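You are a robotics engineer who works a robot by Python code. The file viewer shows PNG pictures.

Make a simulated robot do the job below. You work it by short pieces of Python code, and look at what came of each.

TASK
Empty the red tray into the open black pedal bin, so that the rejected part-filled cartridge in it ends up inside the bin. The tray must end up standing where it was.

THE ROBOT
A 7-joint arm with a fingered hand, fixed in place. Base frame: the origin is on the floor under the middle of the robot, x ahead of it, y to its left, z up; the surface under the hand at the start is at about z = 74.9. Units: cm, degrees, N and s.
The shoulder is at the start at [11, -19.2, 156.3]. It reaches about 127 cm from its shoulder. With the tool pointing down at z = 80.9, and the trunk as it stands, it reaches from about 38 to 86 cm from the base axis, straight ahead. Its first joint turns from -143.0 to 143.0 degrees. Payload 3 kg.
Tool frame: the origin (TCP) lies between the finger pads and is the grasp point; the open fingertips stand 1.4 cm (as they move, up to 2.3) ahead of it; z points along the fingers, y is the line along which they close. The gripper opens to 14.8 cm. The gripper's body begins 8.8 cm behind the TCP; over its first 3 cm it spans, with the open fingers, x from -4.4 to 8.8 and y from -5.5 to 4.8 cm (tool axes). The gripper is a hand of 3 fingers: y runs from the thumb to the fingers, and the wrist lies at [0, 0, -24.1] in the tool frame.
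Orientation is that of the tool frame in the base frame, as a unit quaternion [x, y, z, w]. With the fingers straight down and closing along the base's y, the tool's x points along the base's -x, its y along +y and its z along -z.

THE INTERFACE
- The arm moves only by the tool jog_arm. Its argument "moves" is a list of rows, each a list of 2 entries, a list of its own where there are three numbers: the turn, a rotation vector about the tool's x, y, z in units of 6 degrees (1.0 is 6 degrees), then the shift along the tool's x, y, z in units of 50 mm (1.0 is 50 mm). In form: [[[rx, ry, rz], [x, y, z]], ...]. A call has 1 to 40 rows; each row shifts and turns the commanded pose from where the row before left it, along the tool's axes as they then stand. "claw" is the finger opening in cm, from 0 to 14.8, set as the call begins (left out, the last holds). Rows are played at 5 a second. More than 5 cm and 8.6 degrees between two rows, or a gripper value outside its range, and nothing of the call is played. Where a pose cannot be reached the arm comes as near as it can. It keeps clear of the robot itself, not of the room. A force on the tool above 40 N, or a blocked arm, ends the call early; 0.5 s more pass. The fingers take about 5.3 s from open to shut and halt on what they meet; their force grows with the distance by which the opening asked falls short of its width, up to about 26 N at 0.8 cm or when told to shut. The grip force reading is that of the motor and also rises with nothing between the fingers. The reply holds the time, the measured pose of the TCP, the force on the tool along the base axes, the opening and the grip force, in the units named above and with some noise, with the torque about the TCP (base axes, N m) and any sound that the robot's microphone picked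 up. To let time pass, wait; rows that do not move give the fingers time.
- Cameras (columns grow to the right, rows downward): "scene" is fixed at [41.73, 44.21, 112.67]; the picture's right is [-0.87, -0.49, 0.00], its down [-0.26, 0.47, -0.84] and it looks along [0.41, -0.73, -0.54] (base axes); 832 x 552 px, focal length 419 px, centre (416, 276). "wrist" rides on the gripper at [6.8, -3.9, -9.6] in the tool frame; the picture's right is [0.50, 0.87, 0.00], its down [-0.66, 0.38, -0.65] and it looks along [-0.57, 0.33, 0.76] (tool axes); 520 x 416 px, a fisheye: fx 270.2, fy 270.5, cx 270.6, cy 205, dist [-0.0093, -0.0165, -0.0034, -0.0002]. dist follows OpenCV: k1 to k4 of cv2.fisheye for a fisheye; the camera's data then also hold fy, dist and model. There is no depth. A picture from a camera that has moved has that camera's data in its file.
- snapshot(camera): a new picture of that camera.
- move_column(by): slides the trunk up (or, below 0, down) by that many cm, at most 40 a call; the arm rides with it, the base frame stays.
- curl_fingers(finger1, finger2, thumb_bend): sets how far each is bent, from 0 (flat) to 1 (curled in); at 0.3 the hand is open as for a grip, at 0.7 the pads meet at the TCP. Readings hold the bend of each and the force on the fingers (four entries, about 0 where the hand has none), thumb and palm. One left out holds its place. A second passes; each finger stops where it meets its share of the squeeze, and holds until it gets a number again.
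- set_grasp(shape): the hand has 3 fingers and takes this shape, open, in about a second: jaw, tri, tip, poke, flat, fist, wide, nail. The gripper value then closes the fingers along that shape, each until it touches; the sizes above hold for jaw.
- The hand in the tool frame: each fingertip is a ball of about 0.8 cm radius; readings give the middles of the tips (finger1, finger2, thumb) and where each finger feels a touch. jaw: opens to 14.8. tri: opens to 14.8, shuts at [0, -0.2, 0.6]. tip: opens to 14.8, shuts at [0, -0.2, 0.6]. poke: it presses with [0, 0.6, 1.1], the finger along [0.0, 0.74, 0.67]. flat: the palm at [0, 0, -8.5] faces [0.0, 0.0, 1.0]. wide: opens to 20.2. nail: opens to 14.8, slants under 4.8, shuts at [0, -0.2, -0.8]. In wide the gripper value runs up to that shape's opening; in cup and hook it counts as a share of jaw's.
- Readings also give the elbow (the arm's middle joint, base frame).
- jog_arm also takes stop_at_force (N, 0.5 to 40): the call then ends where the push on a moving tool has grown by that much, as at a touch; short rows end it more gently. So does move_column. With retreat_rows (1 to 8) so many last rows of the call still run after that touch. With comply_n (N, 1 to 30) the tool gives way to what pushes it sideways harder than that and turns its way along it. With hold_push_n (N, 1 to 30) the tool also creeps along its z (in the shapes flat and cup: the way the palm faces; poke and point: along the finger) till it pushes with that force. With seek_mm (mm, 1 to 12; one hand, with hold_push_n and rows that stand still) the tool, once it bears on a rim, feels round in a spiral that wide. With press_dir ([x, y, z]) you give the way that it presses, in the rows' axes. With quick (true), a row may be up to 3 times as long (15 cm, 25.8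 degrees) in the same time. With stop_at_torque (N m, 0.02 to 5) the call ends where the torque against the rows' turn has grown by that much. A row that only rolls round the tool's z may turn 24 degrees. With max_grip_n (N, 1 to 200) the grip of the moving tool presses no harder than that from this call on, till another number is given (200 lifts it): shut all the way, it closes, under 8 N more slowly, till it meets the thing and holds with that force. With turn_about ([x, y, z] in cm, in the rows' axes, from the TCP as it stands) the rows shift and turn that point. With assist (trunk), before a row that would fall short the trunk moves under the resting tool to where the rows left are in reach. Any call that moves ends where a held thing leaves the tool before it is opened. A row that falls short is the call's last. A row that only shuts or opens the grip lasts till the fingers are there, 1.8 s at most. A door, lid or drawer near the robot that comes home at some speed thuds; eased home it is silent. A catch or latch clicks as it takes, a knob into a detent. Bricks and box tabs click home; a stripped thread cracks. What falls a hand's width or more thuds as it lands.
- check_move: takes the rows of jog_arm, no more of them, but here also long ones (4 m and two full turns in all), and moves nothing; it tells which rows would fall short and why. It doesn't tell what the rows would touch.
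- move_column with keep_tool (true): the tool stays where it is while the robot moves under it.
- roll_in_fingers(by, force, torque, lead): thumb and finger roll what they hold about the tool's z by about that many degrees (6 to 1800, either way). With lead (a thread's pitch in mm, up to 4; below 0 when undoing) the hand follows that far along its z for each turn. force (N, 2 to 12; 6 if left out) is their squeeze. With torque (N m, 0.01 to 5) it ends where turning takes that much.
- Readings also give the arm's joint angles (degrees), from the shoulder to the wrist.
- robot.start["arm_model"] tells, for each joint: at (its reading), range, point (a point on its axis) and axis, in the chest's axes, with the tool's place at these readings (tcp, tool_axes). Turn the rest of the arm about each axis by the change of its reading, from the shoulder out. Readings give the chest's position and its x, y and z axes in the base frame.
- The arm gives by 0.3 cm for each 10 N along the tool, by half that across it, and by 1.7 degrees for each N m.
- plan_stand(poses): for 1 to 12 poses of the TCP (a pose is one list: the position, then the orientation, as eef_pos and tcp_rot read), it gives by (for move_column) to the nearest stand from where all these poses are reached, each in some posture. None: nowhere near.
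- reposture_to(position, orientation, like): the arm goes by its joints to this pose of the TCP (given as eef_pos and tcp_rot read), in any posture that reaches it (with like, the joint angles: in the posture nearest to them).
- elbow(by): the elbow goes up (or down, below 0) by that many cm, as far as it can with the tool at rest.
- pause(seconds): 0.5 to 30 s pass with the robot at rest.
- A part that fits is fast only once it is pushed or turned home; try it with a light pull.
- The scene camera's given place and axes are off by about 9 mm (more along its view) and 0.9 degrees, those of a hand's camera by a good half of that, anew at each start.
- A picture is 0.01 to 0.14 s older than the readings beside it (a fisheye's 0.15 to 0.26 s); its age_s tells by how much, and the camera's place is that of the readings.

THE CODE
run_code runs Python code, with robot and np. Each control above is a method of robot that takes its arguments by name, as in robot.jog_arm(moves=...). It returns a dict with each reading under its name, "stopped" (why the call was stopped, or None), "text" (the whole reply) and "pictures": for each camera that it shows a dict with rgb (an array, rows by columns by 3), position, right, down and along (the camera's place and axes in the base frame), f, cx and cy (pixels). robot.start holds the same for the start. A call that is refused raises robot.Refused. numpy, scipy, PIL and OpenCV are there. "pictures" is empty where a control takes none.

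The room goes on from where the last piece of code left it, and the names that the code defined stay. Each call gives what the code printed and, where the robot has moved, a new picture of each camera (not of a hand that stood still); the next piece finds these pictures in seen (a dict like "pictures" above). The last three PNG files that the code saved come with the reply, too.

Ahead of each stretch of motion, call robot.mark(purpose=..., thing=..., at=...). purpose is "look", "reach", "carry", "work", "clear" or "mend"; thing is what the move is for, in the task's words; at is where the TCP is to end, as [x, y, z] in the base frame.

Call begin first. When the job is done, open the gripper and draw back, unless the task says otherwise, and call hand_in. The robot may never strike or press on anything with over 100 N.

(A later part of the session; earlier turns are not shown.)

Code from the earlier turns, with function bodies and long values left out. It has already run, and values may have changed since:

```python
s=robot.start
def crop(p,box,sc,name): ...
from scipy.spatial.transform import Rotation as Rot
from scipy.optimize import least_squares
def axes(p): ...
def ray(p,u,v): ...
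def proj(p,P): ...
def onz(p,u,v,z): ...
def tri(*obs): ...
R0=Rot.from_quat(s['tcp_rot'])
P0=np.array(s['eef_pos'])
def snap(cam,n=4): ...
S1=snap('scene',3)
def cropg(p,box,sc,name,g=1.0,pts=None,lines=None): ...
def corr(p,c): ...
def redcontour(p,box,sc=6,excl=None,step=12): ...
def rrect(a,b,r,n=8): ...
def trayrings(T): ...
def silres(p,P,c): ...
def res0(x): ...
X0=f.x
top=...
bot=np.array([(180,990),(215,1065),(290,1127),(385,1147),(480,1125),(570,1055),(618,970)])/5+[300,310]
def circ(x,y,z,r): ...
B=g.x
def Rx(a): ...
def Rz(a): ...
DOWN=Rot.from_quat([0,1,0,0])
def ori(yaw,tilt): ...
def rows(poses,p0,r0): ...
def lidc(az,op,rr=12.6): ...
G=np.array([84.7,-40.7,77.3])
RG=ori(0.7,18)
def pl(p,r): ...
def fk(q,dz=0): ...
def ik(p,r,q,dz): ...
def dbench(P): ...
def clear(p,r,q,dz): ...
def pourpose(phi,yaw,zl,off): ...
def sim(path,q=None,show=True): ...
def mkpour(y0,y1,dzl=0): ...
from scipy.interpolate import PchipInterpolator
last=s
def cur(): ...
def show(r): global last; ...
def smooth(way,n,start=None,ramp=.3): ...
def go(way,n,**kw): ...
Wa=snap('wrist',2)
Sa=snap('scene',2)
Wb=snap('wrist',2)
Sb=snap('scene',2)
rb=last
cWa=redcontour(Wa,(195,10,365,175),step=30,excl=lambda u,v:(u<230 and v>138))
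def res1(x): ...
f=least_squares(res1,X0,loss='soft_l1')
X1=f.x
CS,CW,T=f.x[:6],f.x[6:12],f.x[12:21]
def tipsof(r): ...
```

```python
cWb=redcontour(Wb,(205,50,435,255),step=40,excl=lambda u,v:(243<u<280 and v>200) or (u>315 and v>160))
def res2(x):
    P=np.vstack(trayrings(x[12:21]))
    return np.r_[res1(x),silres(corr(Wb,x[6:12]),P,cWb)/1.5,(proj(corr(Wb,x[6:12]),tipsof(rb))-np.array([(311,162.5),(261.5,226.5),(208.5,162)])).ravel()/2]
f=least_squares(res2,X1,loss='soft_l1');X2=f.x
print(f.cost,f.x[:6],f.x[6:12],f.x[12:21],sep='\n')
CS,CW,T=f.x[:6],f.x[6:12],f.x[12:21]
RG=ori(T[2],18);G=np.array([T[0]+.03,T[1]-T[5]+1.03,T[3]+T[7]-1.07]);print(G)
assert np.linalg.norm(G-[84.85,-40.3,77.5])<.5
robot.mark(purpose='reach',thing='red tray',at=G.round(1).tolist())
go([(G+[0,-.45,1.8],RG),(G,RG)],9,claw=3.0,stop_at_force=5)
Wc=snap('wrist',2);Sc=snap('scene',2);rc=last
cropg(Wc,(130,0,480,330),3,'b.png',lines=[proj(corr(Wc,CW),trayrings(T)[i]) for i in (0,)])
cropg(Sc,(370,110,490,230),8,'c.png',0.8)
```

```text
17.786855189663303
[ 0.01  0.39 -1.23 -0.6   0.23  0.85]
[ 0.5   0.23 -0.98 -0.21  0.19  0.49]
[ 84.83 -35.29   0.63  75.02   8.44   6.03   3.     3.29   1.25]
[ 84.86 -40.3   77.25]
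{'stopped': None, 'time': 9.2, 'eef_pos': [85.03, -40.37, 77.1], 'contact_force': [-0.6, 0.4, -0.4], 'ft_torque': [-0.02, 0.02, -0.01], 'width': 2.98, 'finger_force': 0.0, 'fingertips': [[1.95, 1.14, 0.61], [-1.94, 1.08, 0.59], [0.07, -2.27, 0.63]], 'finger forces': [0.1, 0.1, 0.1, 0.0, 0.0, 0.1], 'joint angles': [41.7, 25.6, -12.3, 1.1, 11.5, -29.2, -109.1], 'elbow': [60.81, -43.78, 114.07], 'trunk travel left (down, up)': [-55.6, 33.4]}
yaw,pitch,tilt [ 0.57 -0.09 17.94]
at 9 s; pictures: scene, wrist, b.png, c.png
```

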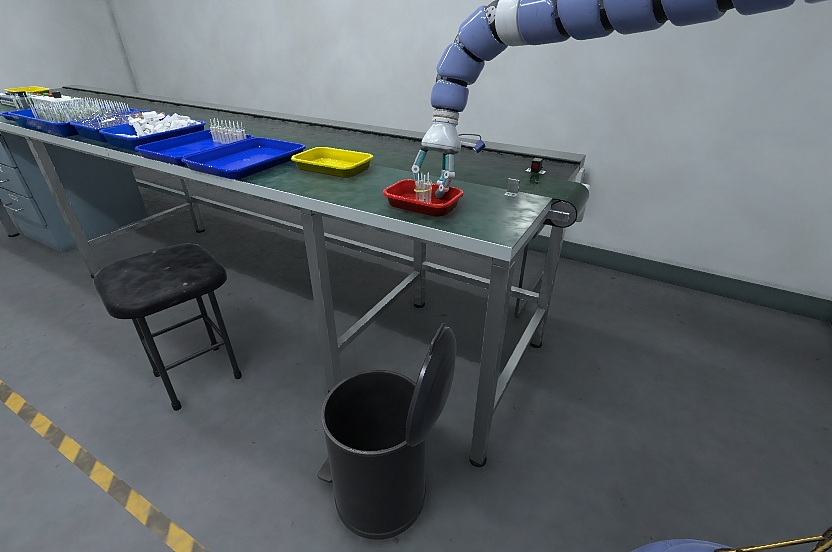

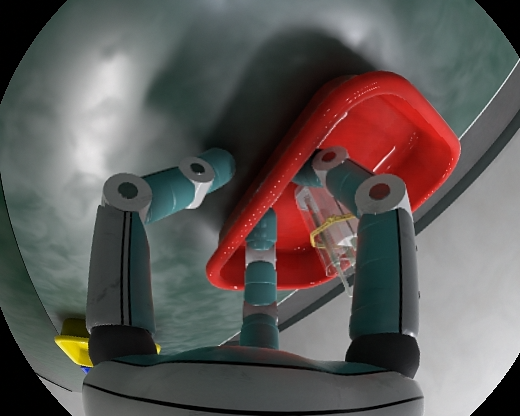

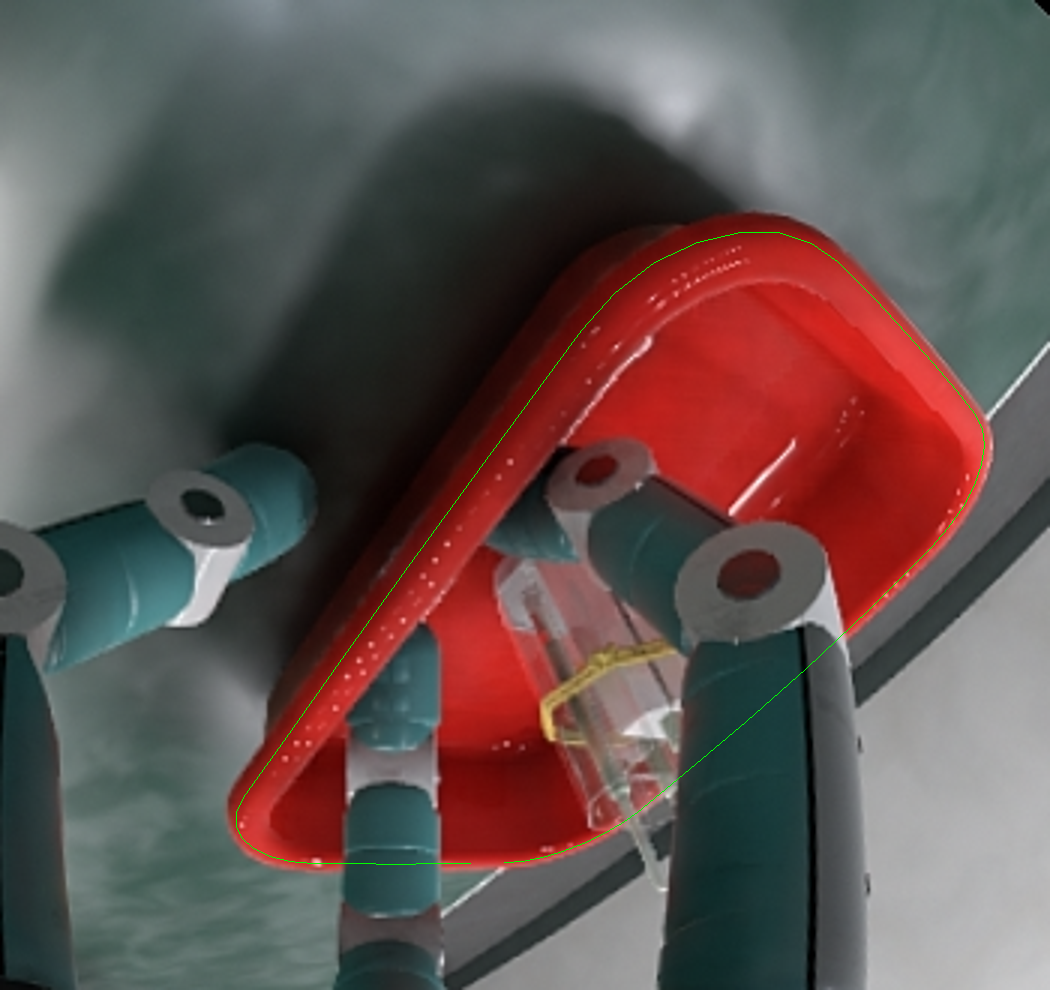

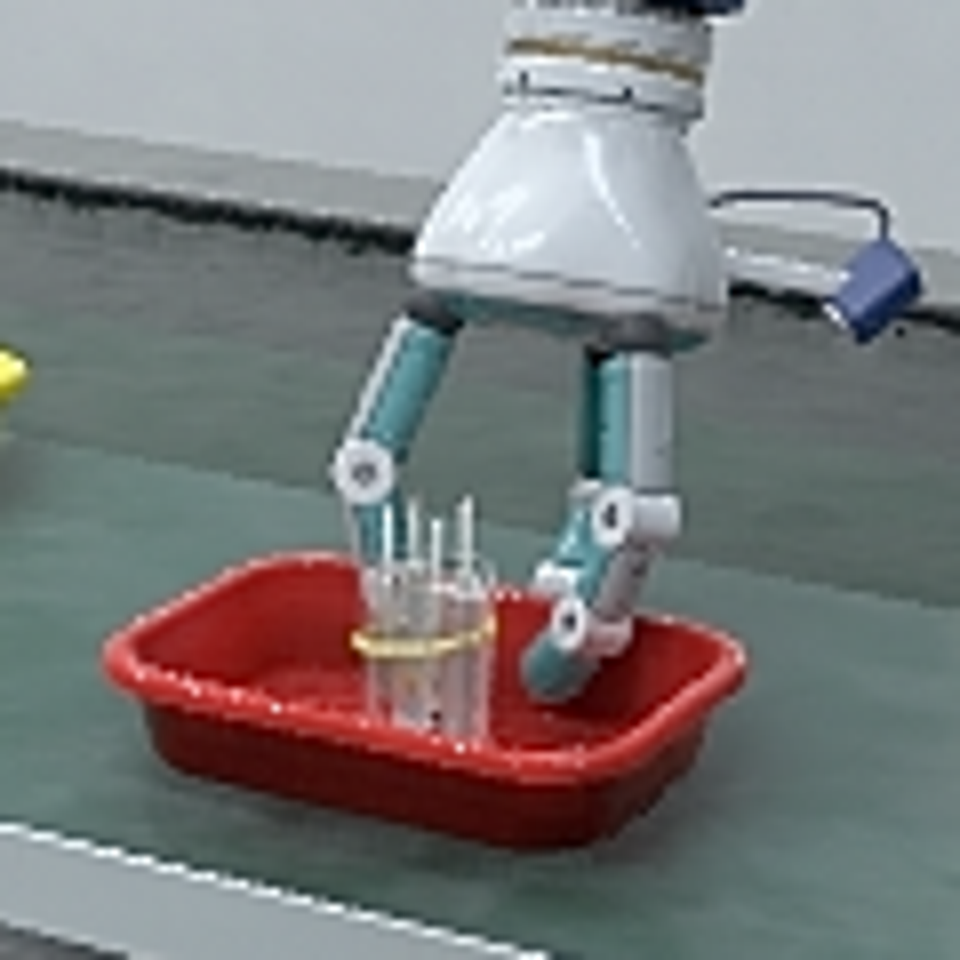

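```python
Z=[[0,0,0],[0,0,0]]
show(robot.jog_arm(moves=[Z]*4,claw=0))
Wd=snap('wrist',2);Sd=snap('scene',2);rd=last
print(last['text'])
cropg(Wd,(130,0,480,330),3,'b.png',lines=[proj(corr(Wd,CW),trayrings(T)[i]) for i in (0,)])
cropg(Sd,(370,110,490,230),8,'c.png',0.8)
```

```text
{'stopped': None, 'time': 11.3, 'eef_pos': [85.06, -40.3, 77.04], 'contact_force': [-0.6, 0.1, -0.3], 'ft_torque': [-0.04, -0.02, 0.0], 'width': 0.52, 'finger_force': 26.2, 'fingertips': [[0.25, 0.59, 0.39], [-0.68, 0.62, 0.33], [-0.06, -0.84, 0.52]], 'finger forces': [28.2, 0.0, 0.0, 0.0, 25.0, 0.0], 'joint angles': [41.7, 25.6, -12.4, 1.0, 11.4, -29.2, -109.0], 'elbow': [60.81, -43.78, 114.07], 'trunk travel left (down, up)': [-55.6, 33.4]}
yaw,pitch,tilt [ 0.47  0.04 17.95]
time: 11.3
eef_pos: [85.06, -40.3, 77.04]
tcp_rot: [-0.004, 0.988, 0.156, -0.001]
contact_force: [-0.6, 0.1, -0.3]
mean force: [-0.17, 0.17, 0.17]
ft_torque: [-0.04, -0.02, 0.0]
width: 0.52
finger_force: 26.2
shape: jaw
bend: [0.71, 0.71, 0.69]
finger forces: [28.2, 0.0, 0.0, 0.0, 25.0, 0.0]
fingertips: [[0.25, 0.59, 0.39], [-0.68, 0.62, 0.33], [-0.06, -0.84, 0.52]]
touch: [[-0.02, 0.27, 0.37], -, [0.02, -0.27, 0.4]]
joint angles: [41.7, 25.6, -12.4, 1.0, 11.4, -29.2, -109.0]
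elbow: [60.81, -43.78, 114.07]
joints allow a turn about the tool's z of: [290.0, -60.0]
trunk travel left (down, up): [-55.6, 33.4]
chest position: [0.25, -0.27, 135.53]
chest axes: [[1.0, 0.0, -0.0022], [0.0, 1.0, 0.0023], [0.0022, -0.0023, 1.0]]
at 11 s; pictures: scene, wrist, b.png, c.png
```

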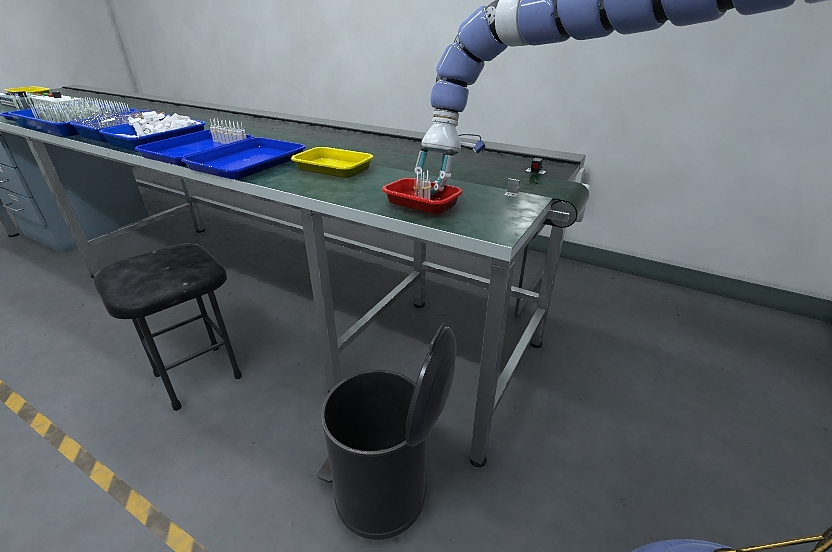

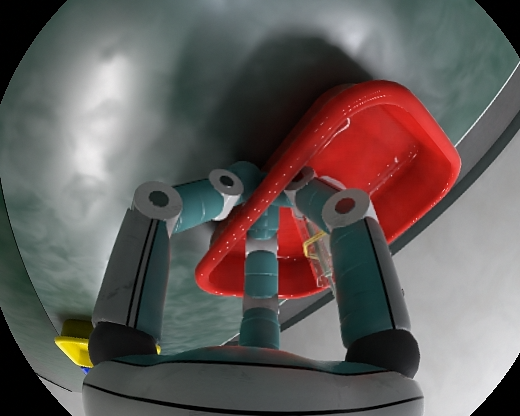

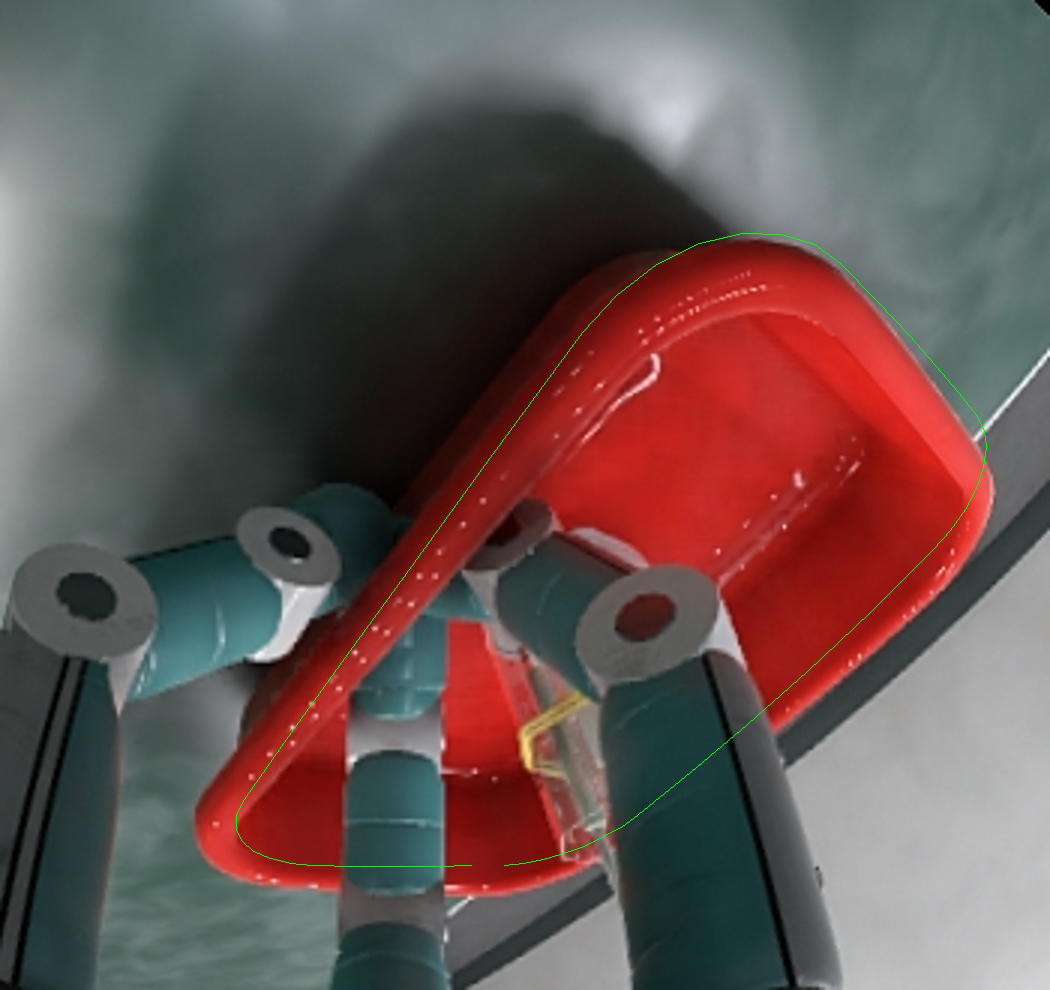

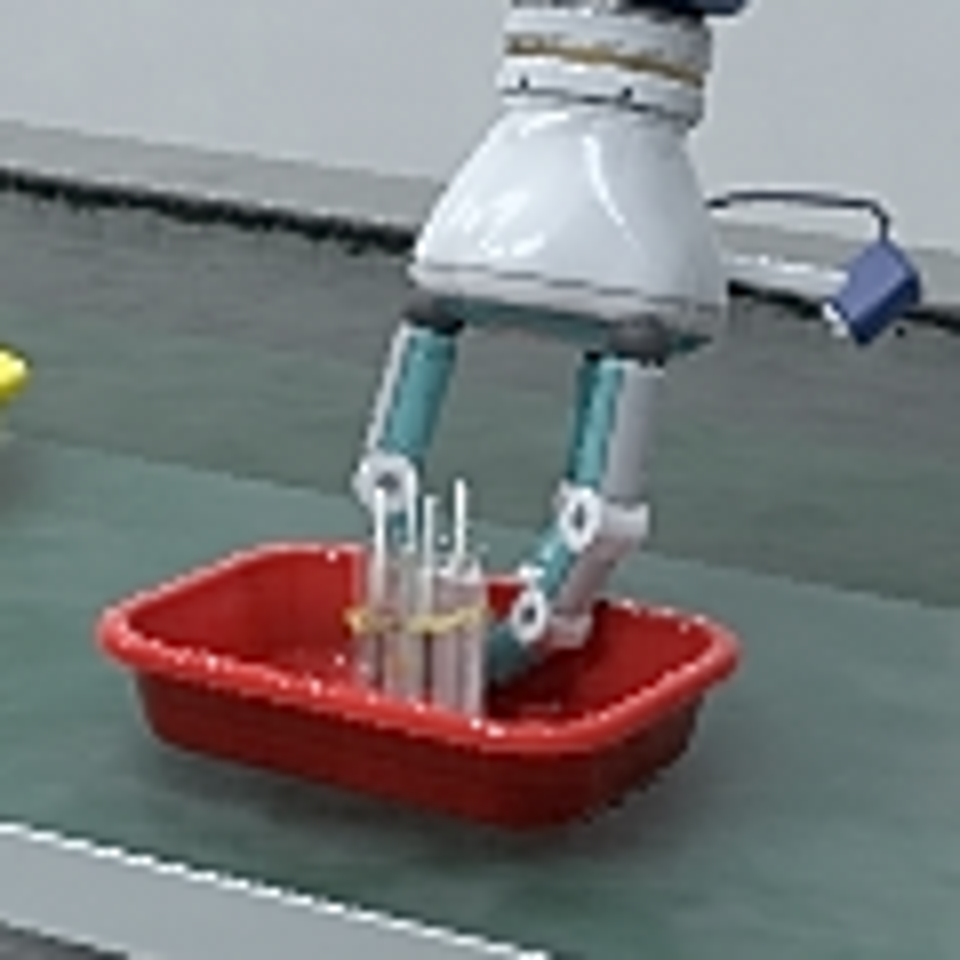

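```python
TL=[q-[0,0,0] for q in trayrings(np.r_[0,0,0,0,T[4:]])]
def trayP(v):return [Rot.from_euler('ZYX',v[3:],degrees=True).apply(q)+v[:3] for q in TL]
def fittray(Sx,Wx,v0):
    Sx=corr(Sx,CS);Wx=corr(Wx,CW)
    uv=proj(Sx,np.vstack(trayP(v0)));box=tuple(np.r_[uv.min(0)-14,uv.max(0)+14].astype(int))
    a=redcontour(Sx,box)
    b=redcontour(Wx,(175,50,490,325),step=50,excl=lambda u,v:(240<u<283 and v>200) or (315<u<395 and v>215) or (u<275 and 140<v<240))
    f=least_squares(lambda v:np.r_[silres(Sx,np.vstack(trayP(v)),a),silres(Wx,np.vstack(trayP(v)),b)/2],v0,loss='soft_l1')
    print('tray',f.x,round(f.cost,1));return f.x
Vc=fittray(Sc,Wc,np.r_[T[0],T[1],T[3],T[2],0,0]);Vd=fittray(Sd,Wd,Vc)
GP,GR=cur()
robot.mark(purpose='carry',thing='red tray',at=[84.0,-9.5,66.0])
go([(GP+[0,.2,3],ori(.6,17.5)),(GP+[0,2,6],ori(1.5,17))],8)
We=snap('wrist',2);Se=snap('scene',2);re_=last
Ve=fittray(Se,We,Vd+[0,2,6,0,0,0])
cropg(Se,(360,90,490,230),7,'c.png',0.8)
```

```text
tray [ 84.91 -35.1   75.09   0.62   0.1    0.44] 9.5
tray [ 85.37 -35.28  75.48  -2.69   0.4    2.79] 18.1
{'stopped': None, 'time': 13.5, 'eef_pos': [84.86, -38.15, 83.16], 'contact_force': [-0.1, 0.1, -1.0], 'ft_torque': [-0.03, -0.02, -0.01], 'width': 0.52, 'finger_force': 25.4, 'fingertips': [[0.25, 0.59, 0.39], [-0.72, 0.53, 0.29], [-0.06, -0.84, 0.52]], 'finger forces': [28.2, 0.1, 0.0, 0.0, 24.8, 0.1], 'joint angles': [51.9, 28.1, -20.5, -0.5, 13.1, -29.2, -103.8], 'elbow': [60.26, -43.67, 119.59], 'trunk travel left (down, up)': [-55.6, 33.4]}
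yaw,pitch,tilt [ 1.87  0.06 17.38]
tray [ 85.17 -33.24  81.43  -2.16   0.58   2.32] 5.4
at 13 s; pictures: scene, wrist, c.png
```

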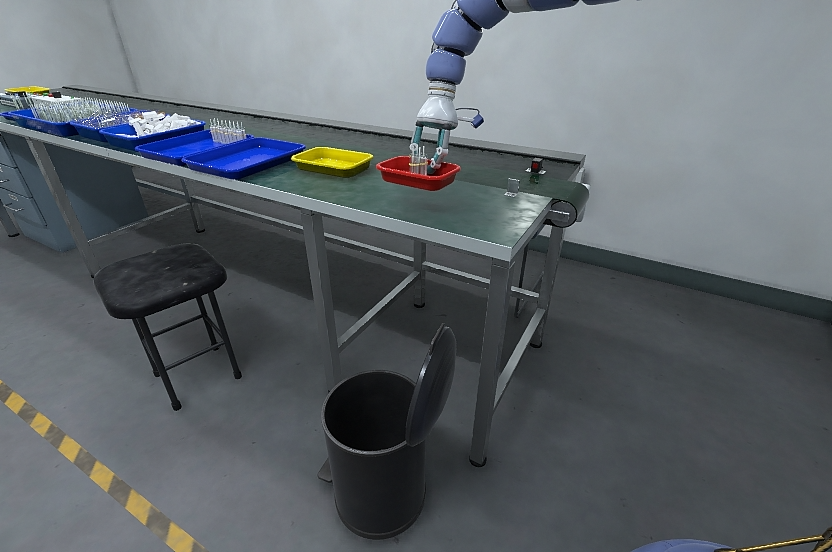

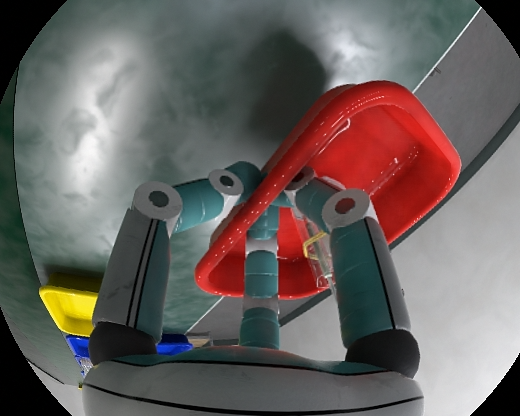

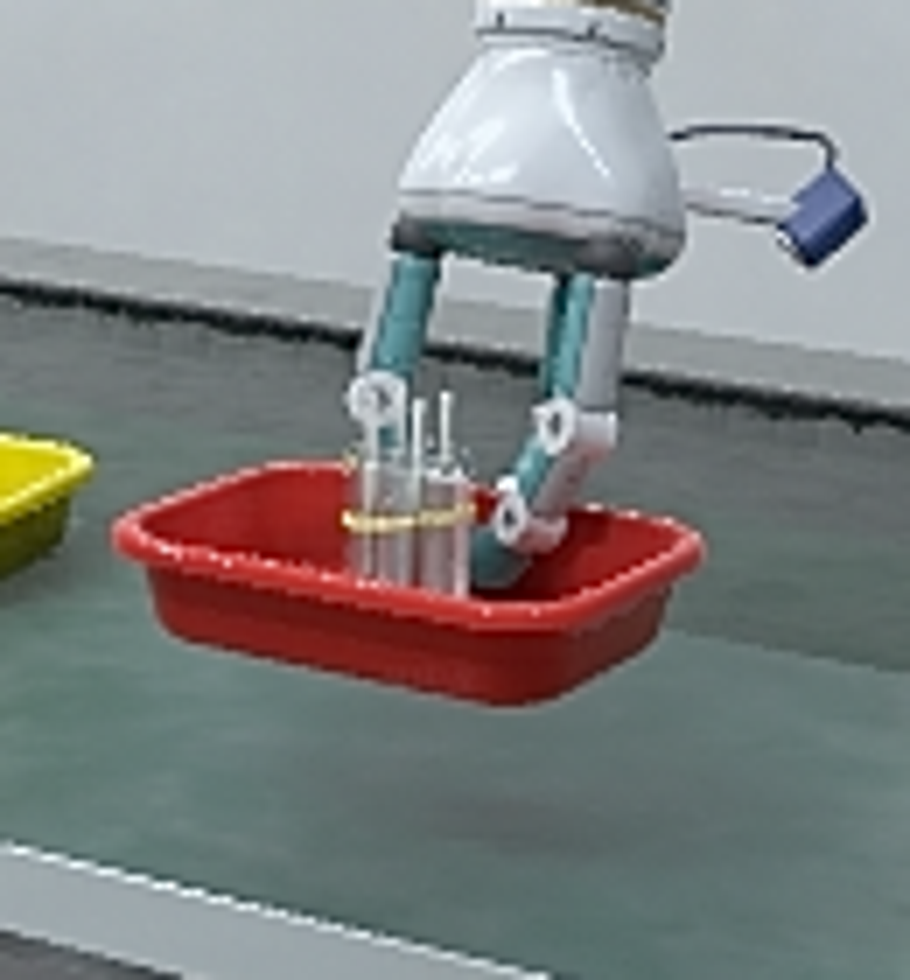

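```python
S=corr(S1,CS)
g=least_squares(lambda b:np.r_[silres(S,circ(b[0],b[1],b[2],b[3]),top),silres(S,circ(b[0],b[1],0,b[4]),bot),(b[3]-b[4])*3],B);print('bin',g.x,B)
pe,Re=cur()
TRAY_T=Re.inv().apply(np.vstack(trayP(Ve))[::3]-pe)
RT=Rot.from_euler('ZYX',Ve[3:],degrees=True);REL=Re.inv()*RT
LIP=Re.inv().apply(RT.apply([0,T[5]-.2,T[7]])+Ve[:3]-pe);print(LIP)
def pourpose(phi,yaw,zl,off,dx=1.5):
    r=Rz(yaw)*Rx(-phi)*REL.inv();lip=np.r_[B[:2]+[dx,0],zl]+Rz(yaw).apply([0,off,0]);return lip-r.apply(LIP),r
spec=[(0,8,67,11),(15,10,62.5,7),(30,12,58,3),(45,14,54,0),(60,16,51,-2),(75,18,49.5,-3),(90,20,49,-3),(105,22,50,-3),(112,23,51.5,-3),(120,24,54,-3)]
for tr in (-35,-37,-39):
    pp=[pourpose(*x) for x in spec]
    a=pp[0][0]+[0,0,-12.5-tr]
    path=[(pe,Re,-12.5),(a,pp[0][1],-12.5)]+[(p,r,tr) for p,r in pp]
    print(tr);sim(path,np.array(last['joint angles']),show=tr==-37)
    print(robot.check_move(moves=rows([(np.array(p)-[0,0,dz+12.5],r) for p,r,dz in path[1:]],pe,Re))['text'])
```

```text
bin [81.95 -8.28 34.36 12.41 12.41] [82.6  -9.17 34.22 12.42 12.43]
[-0.91 10.63  1.45]
-35
would fall short: row 9, 10, 11 (row 9: the arm can't take that pose from this posture; short by 1.6 cm and 8.0 degrees; the last pose is in reach with the trunk moved by -10.0 cm; with assist the robot looks for a place from which the rows are in reach)
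fingertips at the last pose, as now bent (base frame): [[83.5, -8.9, 85.8], [84.4, -8.4, 85.8], [83.8, -8.5, 87.2]]
-37
[ 84.9 -38.2  83.2] -12.5 [  61.   29.  -26.   -1.   14.  -29. -101.] 0.0 elbow [ 57. -44. 116.] clr [ 6.1 27.8 48. ]
[83.9 -8.9 90.1] -12.5 [ 49.  36. -36.  -4.  32. -26. -86.] 0.1 elbow [ 61. -26. 126.] clr [21.  29.6 54. ]
[83.9 -8.9 65.6] -37 [ 49.  36. -36.  -4.  33. -26. -86.] 0.0 elbow [ 61. -25. 102.] clr [ 6.3  9.1 29.5]
[ 84.6 -12.8  63.9] -37 [ 45.  37. -36.  -6.  20. -25. -83.] 0.0 elbow [ 61. -22. 103.] clr [ 4.8  7.6 25.8]
[ 85.4 -16.   62.2] -37 [ 39.  36. -35.  -7.   3. -25. -77.] 0.0 elbow [ 61. -18. 102.] clr [ 4.4  7.  22.3]
[ 86.  -17.5  60.6] -37 [ 33.  34. -34.  -8. -17. -25. -69.] 0.0 elbow [ 62. -13. 100.] clr [ 5.8  7.1 19. ]
[ 86.3 -17.4  59.6] -37 [ 25.  32. -31.  -9. -37. -26. -59.] 0.0 elbow [62. -8. 97.] clr [ 8.5  7.3 16.6]
[ 86.2 -16.   59.5] -37 [ 17.  29. -28.  -9. -56. -29. -51.] 0.0 elbow [61. -4. 93.] clr [11.9  7.6 15.6]
[ 85.5 -13.3  59.7] -37 [  8.  27. -23.  -9. -72. -32. -46.] 0.0 elbow [60.  1. 88.] clr [13.   7.6 15.2]
[ 84.6 -10.7  60.7] -37 [ -3.  24. -17.  -8. -87. -35. -47.] 0.0 elbow [57.  4. 82.] clr [13.9  6.8 16.2]
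[84.1 -9.5 61.9] -37 [ -7.  23. -14.  -7. -93. -36. -47.] 0.0 elbow [56.  5. 80.] clr [13.9  6.8 17.7]
[83.5 -8.2 63.9] -37 [-11.  23. -11.  -7. -99. -38. -48.] 0.0 elbow [55.  6. 79.] clr [13.6  7.2 19.6]
would fall short: row 9, 10, 11 (row 9: the arm can't take that pose from this posture; short by 0.6 cm and 3.0 degrees; the last pose is in reach with the trunk moved by -5.0 cm; with assist the robot looks for a place from which the rows are in reach)
fingertips at the last pose, as now bent (base frame): [[83.5, -8.8, 87.8], [84.4, -8.4, 87.9], [83.8, -8.4, 89.2]]
-39
would fall short: row 10, 11 (row 10: the arm can't take that pose from this posture; short by 0.9 cm and 3.0 degrees; the last pose is in reach with the trunk moved by -5.0 cm; with assist the robot looks for a place from which the rows are in reach)
fingertips at the last pose, as now bent (base frame): [[83.5, -8.8, 89.8], [84.4, -8.3, 89.9], [83.8, -8.4, 91.2]]
at 13 s; pictures: scene, wrist
```

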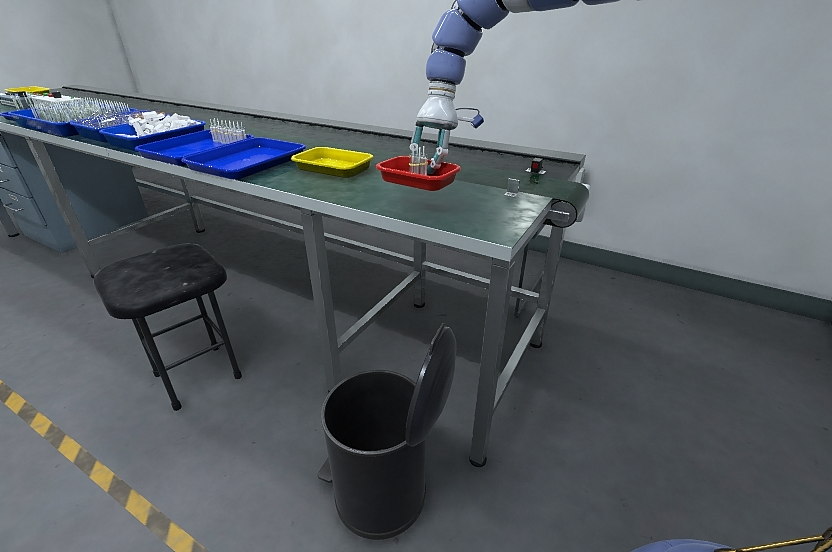

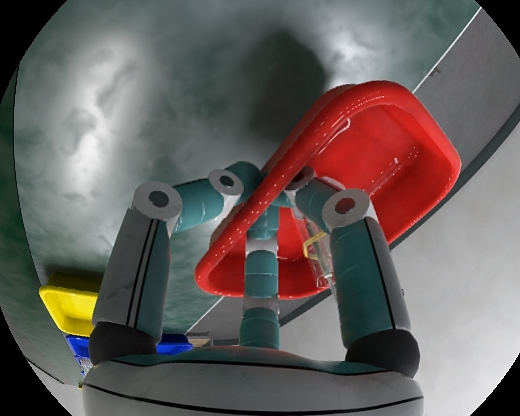

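```python
B[:3]=[82.2,-8.7,34.3];LID=lidc(8,91.6);LIDP=np.vstack([LID.mean(0)+(LID-LID.mean(0))*k+np.array([-3,0,0])*(1-k*k)*m for k in (1,.8,.6,.4,.2) for m in (0,1)]);BINP=circ(*B[:4])
spec=[(0,8,67,10.5),(15,10,62.5,6.5),(30,12,58,2.5),(45,14,54,-.5),(60,17,51,-2.5),(75,21,49.5,-3),(90,26,49.5,-3),(105,32,51,-3),(112,35,52.5,-3),(120,38,55,-3)]
for tr in (-37,-39):
    pp=[pourpose(*x) for x in spec]
    a=pp[0][0]+[0,0,-12.5-tr]
    path=[(pe,Re,-12.5),(a,pp[0][1],-12.5)]+[(p,r,tr) for p,r in pp]
    print(tr);sim(path,np.array(last['joint angles']),show=tr==-37)
    print(robot.check_move(moves=rows([(np.array(p)-[0,0,dz+12.5],r) for p,r,dz in path[1:]],pe,Re))['text'])
```

```text
-37
[ 84.9 -38.2  83.2] -12.5 [  61.   29.  -26.   -1.   14.  -29. -101.] 0.0 elbow [ 57. -44. 116.] clr [ 6.1 28.  48. ]
[83.6 -8.9 90.1] -12.5 [ 48.  37. -36.  -5.  35. -25. -88.] 0.0 elbow [ 61. -25. 127.] clr [21.  29.5 53.9]
[83.6 -8.9 65.6] -37 [ 48.  37. -36.  -5.  36. -25. -88.] 0.0 elbow [ 61. -25. 103.] clr [ 6.3  9.1 29.4]
[ 84.3 -12.8  63.9] -37 [ 44.  37. -36.  -6.  21. -25. -84.] 0.1 elbow [ 61. -22. 103.] clr [ 4.8  7.5 25.8]
[ 85.1 -16.   62.2] -37 [ 39.  36. -35.  -7.   4. -24. -77.] 0.0 elbow [ 61. -18. 102.] clr [ 4.4  7.  22.2]
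[ 85.7 -17.5  60.6] -37 [ 33.  35. -34.  -8. -16. -25. -68.] 0.0 elbow [ 62. -13. 100.] clr [ 5.7  7.1 18.9]
[ 86.2 -17.4  59.6] -37 [ 26.  32. -32.  -9. -37. -26. -59.] 0.0 elbow [61. -8. 97.] clr [ 8.4  7.4 16.4]
[ 86.1 -15.4  59.5] -37 [ 18.  29. -29. -10. -56. -28. -50.] 0.0 elbow [61. -4. 93.] clr [12.1  7.8 15.5]
[ 85.5 -12.7  60.2] -37 [ 12.  27. -27. -11. -73. -31. -43.] 0.0 elbow [59.  0. 89.] clr [12.8  8.  15.6]
[ 84.4 -10.1  61.7] -37 [  7.  26. -24. -12. -88. -34. -37.] 0.0 elbow [58.  3. 86.] clr [13.1  6.3 17.1]
[83.7 -9.  62.9] -37 [  5.  25. -23. -12. -93. -36. -34.] 0.0 elbow [57.  4. 85.] clr [12.9  5.4 18.6]
[82.9 -7.9 64.9] -37 [  3.  25. -22. -14. -98. -38. -31.] 0.0 elbow [57.  4. 85.] clr [12.5  4.6 20.3]
every row is in reach
fingertips at the last pose, as now bent (base frame): [[83.1, -8.6, 88.8], [83.8, -7.9, 88.8], [83.2, -8.1, 90.2]]
-39
every row is in reach
fingertips at the last pose, as now bent (base frame): [[83.1, -8.5, 90.8], [83.8, -7.9, 90.8], [83.2, -8.1, 92.2]]
at 13 s; pictures: scene, wrist
```

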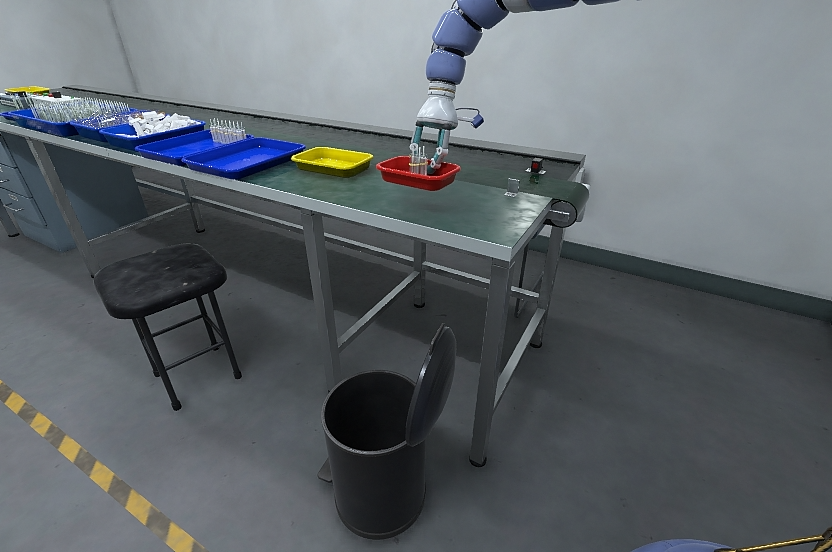

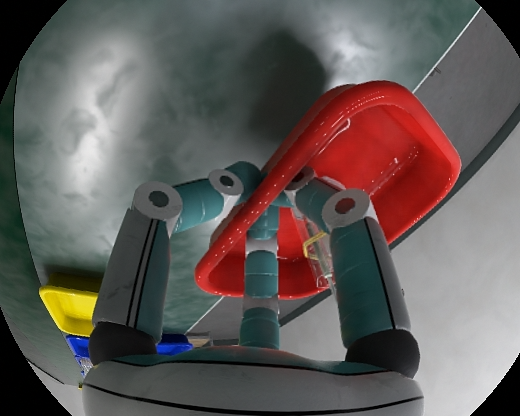

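```python
A_P=pp[0][0]+[0,-.6,24.5];A_R=pp[0][1]
mv=rows(smooth([(A_P,A_R)],18),*cur());t=robot.check_move(moves=mv)['text'];print(t)
assert 'every row' in t
show(robot.jog_arm(moves=mv))
Wf=snap('wrist',2);Sf=snap('scene',2);rf=last
cropg(Wf,(0,0,520,416),2,'c.png',0.7,lines=[proj(corr(Wf,CW),BINP),proj(corr(Wf,CW),LID),proj(corr(Wf,CW),np.linspace([70,-25.5,75],[130,-25.5,75],30))])
```

```text
every row is in reach
fingertips at the last pose, as now bent (base frame): [[83.3, -8.9, 89.8], [84.3, -8.9, 89.8], [83.8, -10.2, 89.3]]
{'stopped': None, 'time': 17.4, 'eef_pos': [83.76, -9.53, 90.04], 'contact_force': [-0.2, 0.4, -1.9], 'ft_torque': [-0.06, 0.02, 0.01], 'width': 0.52, 'finger_force': 25.9, 'fingertips': [[0.25, 0.59, 0.39], [-0.71, 0.51, 0.24], [-0.06, -0.84, 0.52]], 'finger forces': [28.9, 0.0, 0.0, 0.0, 25.6, 0.0], 'joint angles': [49.6, 30.9, -34.0, -1.2, 17.3, -28.1, -85.0], 'elbow': [61.03, -25.68, 125.09], 'trunk travel left (down, up)': [-55.6, 33.4]}
yaw,pitch,tilt [11.87 -0.4  14.98]
at 17 s; pictures: scene, wrist, c.png
```

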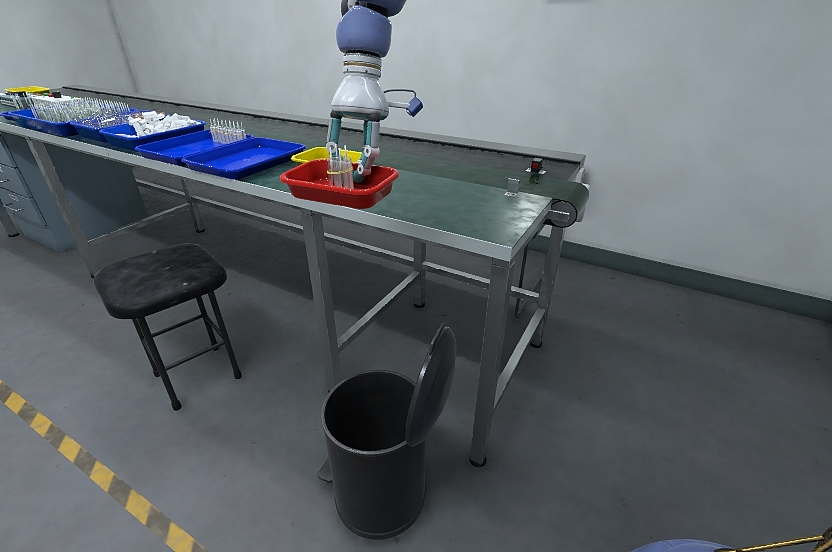

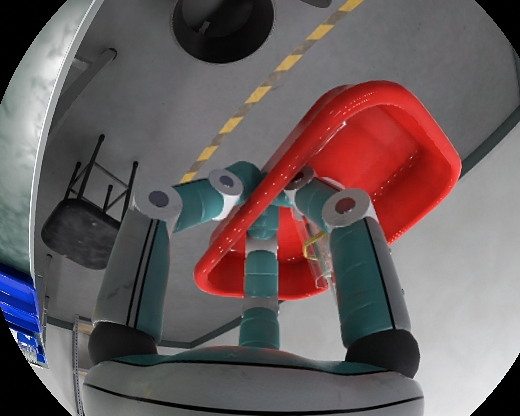

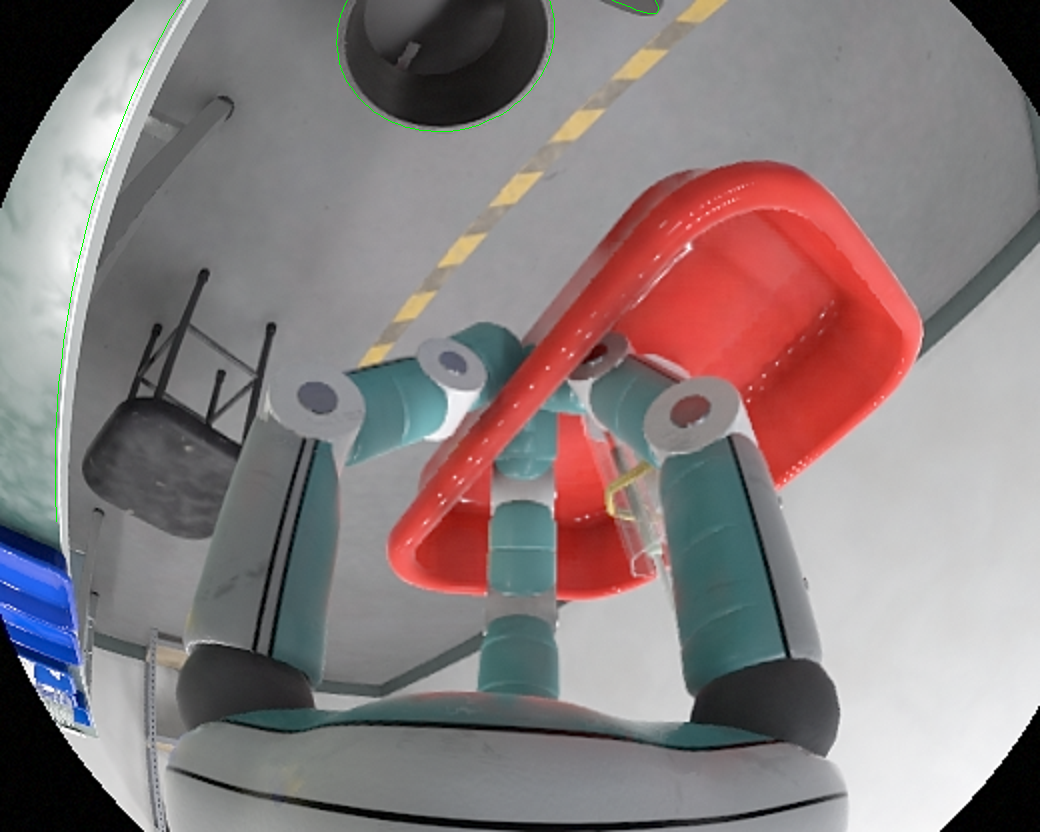

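```python
show(robot.move_column(by=-25))
Wg=snap('wrist',2);Sg=snap('scene',2);rg=last
cropg(Wg,(0,0,520,416),2,'c.png',0.7,lines=[proj(corr(Wg,CW),BINP),proj(corr(Wg,CW),LID),proj(corr(Wg,CW),np.linspace([70,-25.2,75],[130,-25.2,75],30))])
cropg(Sg,(280,100,560,460),3,'b.png',0.7)
print(robot.check_move(moves=rows(smooth(pp[1:],38),*cur()))['text'])
```

```text
{'stopped': None, 'time': 20.8, 'eef_pos': [83.58, -9.74, 65.06], 'contact_force': [-0.7, -0.6, -0.5], 'ft_torque': [-0.05, 0.0, 0.0], 'width': 0.52, 'finger_force': 25.7, 'fingertips': [[0.25, 0.59, 0.39], [-0.71, 0.51, 0.24], [-0.06, -0.84, 0.52]], 'finger forces': [28.9, 0.1, 0.0, 0.2, 25.7, 0.1], 'joint angles': [49.7, 31.5, -34.1, -1.6, 19.0, -27.8, -85.1], 'elbow': [61.09, -25.79, 100.55], 'trunk travel left (down, up)': [-30.6, 58.4]}
yaw,pitch,tilt [11.87 -0.4  14.98]
every row is in reach
fingertips at the last pose, as now bent (base frame): [[83.1, -8.4, 64.4], [83.8, -7.6, 64.4], [83.3, -7.9, 65.7]]
at 21 s; pictures: scene, wrist, c.png, b.png
```

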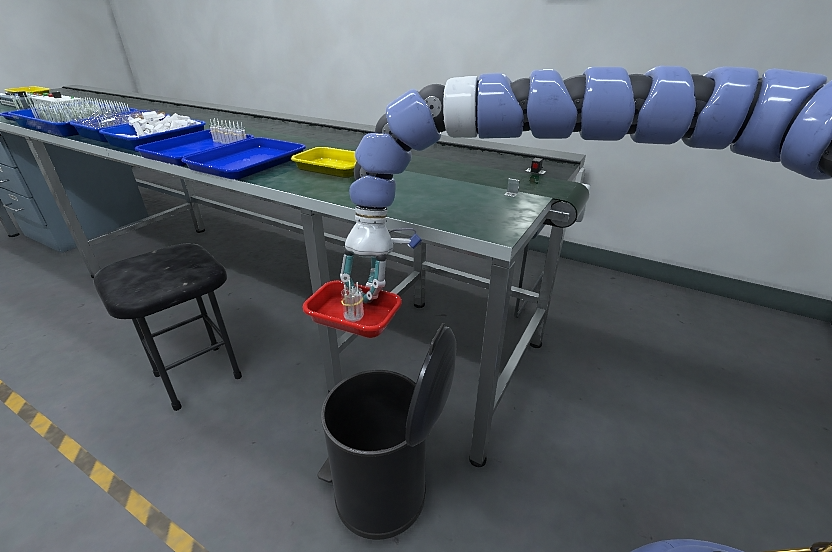

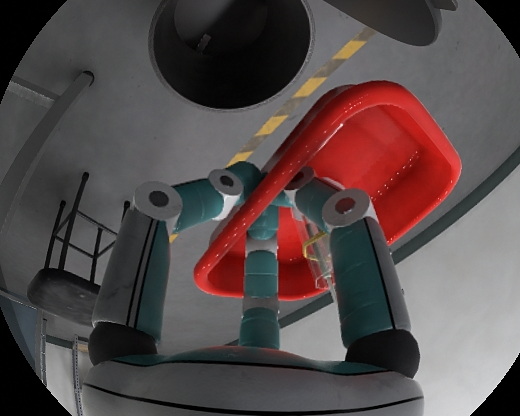

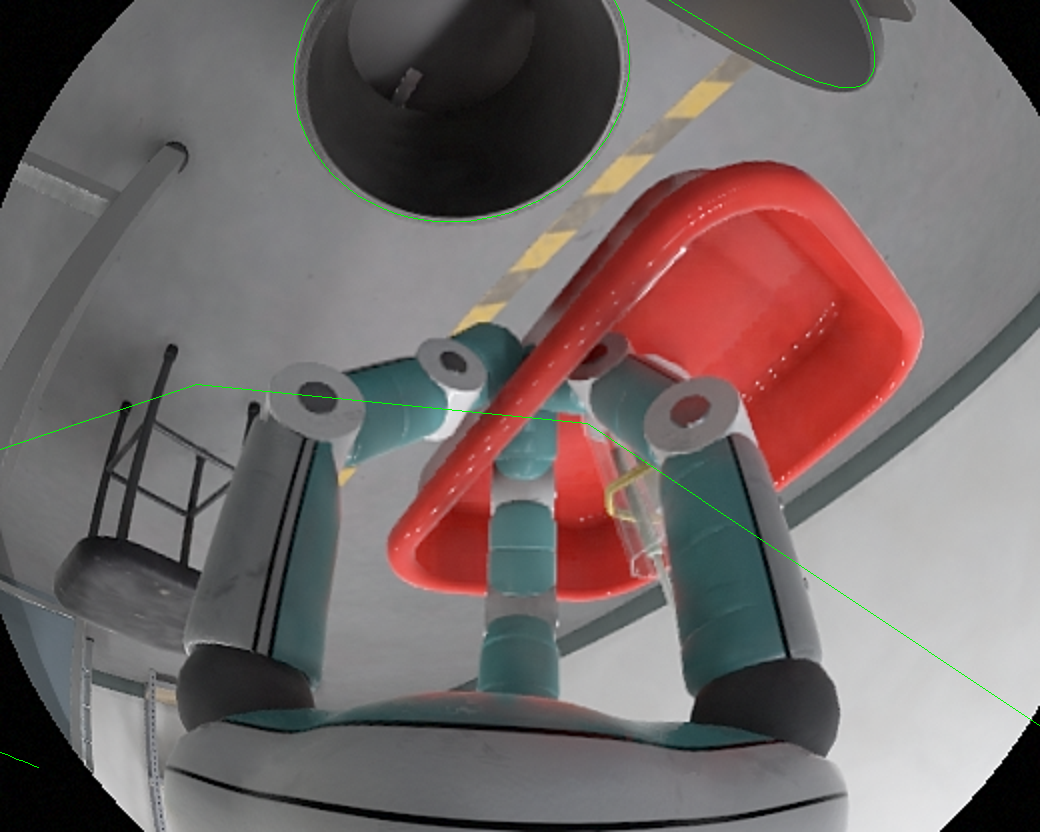

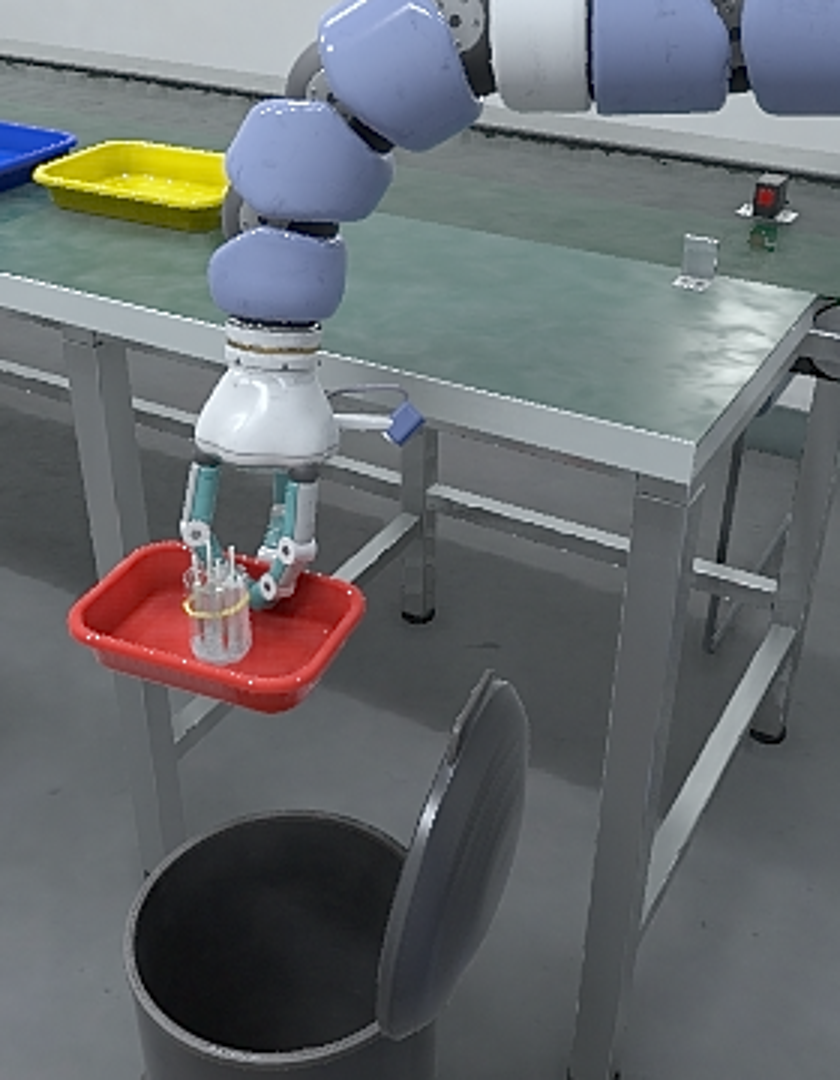

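```python
tab=np.array([LID[0]+[-.14*k,k,2] for k in np.linspace(-4,4,7)]);LIDP=np.vstack([LIDP,tab])
spec=[(15,9,62,5.8,1.5),(30,11,57.3,1.2,1.2),(45,14,53.3,-2,1),(60,17,50.7,-3,1),(75,21,49.5,-3,1.2),(90,26,49.7,-3,1.6),(105,32,51.5,-2.7,2),(112,35,53,-2.6,2.2),(120,38,55.3,-2.5,2.2)]
pp=[pourpose(*x) for x in spec]
sim([(*cur(),-37.5)]+[(p,r,-37.5) for p,r in pp],np.array(last['joint angles']))
t=robot.check_move(moves=rows(smooth(pp,38),*cur()))['text'];print(t)
assert 'every row' in t
robot.mark(purpose='work',thing='red tray, emptied into the pedal bin',at=pp[4][0].round(1).tolist())
go(pp[:5],26);print(last['text'])
Wh=snap('wrist',2);Sh=snap('scene',2);rh=last
cropg(Sh,(270,240,490,470),4,'b.png',0.7)
```

```text
[83.6 -9.7 65.1] -37.5 [ 49.  37. -36.  -5.  36. -25. -89.] 0.1 elbow [ 61. -25. 102.] clr [ 5.4  7.9 28.9]
[ 84.3 -13.5  63.4] -37.5 [ 45.  37. -36.  -6.  21. -25. -83.] 0.1 elbow [ 61. -22. 102.] clr [ 4.2  6.9 25.3]
[ 84.9 -17.3  61.5] -37.5 [ 40.  36. -36.  -7.   5. -24. -77.] 0.0 elbow [ 61. -18. 102.] clr [ 3.2  6.7 21.6]
[ 85.6 -18.9  59.9] -37.5 [ 34.  35. -34.  -8. -16. -24. -69.] 0.0 elbow [ 62. -14. 100.] clr [ 4.3  6.8 18.1]
[ 85.8 -17.8  59.3] -37.5 [ 27.  32. -33.  -9. -36. -26. -58.] 0.0 elbow [61. -9. 97.] clr [ 7.9  7.  16.2]
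[ 85.8 -15.4  59.5] -37.5 [ 19.  30. -30. -10. -55. -28. -50.] 0.0 elbow [60. -4. 93.] clr [12.1  7.5 15.6]
[ 85.6 -12.7  60.4] -37.5 [ 12.  28. -27. -11. -72. -31. -44.] 0.0 elbow [59.  0. 90.] clr [12.6  6.8 15.8]
[84.7 -9.8 62.2] -37.5 [  7.  26. -25. -12. -87. -34. -38.] 0.0 elbow [58.  3. 87.] clr [13.   5.1 17.5]
[84.2 -8.7 63.4] -37.5 [  5.  26. -23. -12. -92. -36. -35.] 0.0 elbow [57.  4. 86.] clr [13.   4.7 19. ]
[83.3 -7.5 65.2] -37.5 [  3.  25. -22. -13. -98. -38. -32.] 0.0 elbow [57.  4. 85.] clr [12.8  4.6 20.6]
every row is in reach
fingertips at the last pose, as now bent (base frame): [[83.5, -7.9, 64.7], [84.2, -7.2, 64.7], [83.7, -7.5, 66.1]]
{'stopped': None, 'time': 26.9, 'eef_pos': [85.9, -15.27, 59.4], 'contact_force': [0.4, 0.1, -1.5], 'ft_torque': [0.02, 0.01, -0.04], 'width': 0.52, 'finger_force': 26.4, 'fingertips': [[0.33, 0.47, 0.43], [-0.71, 0.51, 0.24], [-0.06, -0.84, 0.52]], 'finger forces': [30.2, 0.1, 0.0, 0.0, 26.1, 0.0], 'joint angles': [10.4, 29.9, -25.9, -9.0, -54.4, -29.3, -53.2], 'elbow': [60.13, -0.5, 92.04], 'trunk travel left (down, up)': [-30.6, 58.4]}
yaw,pitch,tilt [ 22.51   4.01 -60.13]
time: 26.9
eef_pos: [85.9, -15.27, 59.4]
tcp_rot: [-0.186, 0.845, -0.497, 0.068]
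contact_force: [0.4, 0.1, -1.5]
ft_torque: [0.02, 0.01, -0.04]
width: 0.52
finger_force: 26.4
shape: jaw
bend: [0.71, 0.71, 0.69]
finger forces: [30.2, 0.1, 0.0, 0.0, 26.1, 0.0]
fingertips: [[0.33, 0.47, 0.43], [-0.71, 0.51, 0.24], [-0.06, -0.84, 0.52]]
touch: [[0.07, 0.34, 0.39], -, [-0.02, -0.32, 0.57]]
joint angles: [10.4, 29.9, -25.9, -9.0, -54.4, -29.3, -53.2]
elbow: [60.13, -0.5, 92.04]
joints allow a turn about the tool's z of: [270.0, -120.0]
trunk travel left (down, up): [-30.6, 58.4]
chest position: [0.32, -0.12, 110.28]
chest axes: [[1.0, 0.0, -0.0022], [0.0, 1.0, 0.0008], [0.0022, -0.0008, 1.0]]
at 27 s; pictures: scene, wrist, b.png
```

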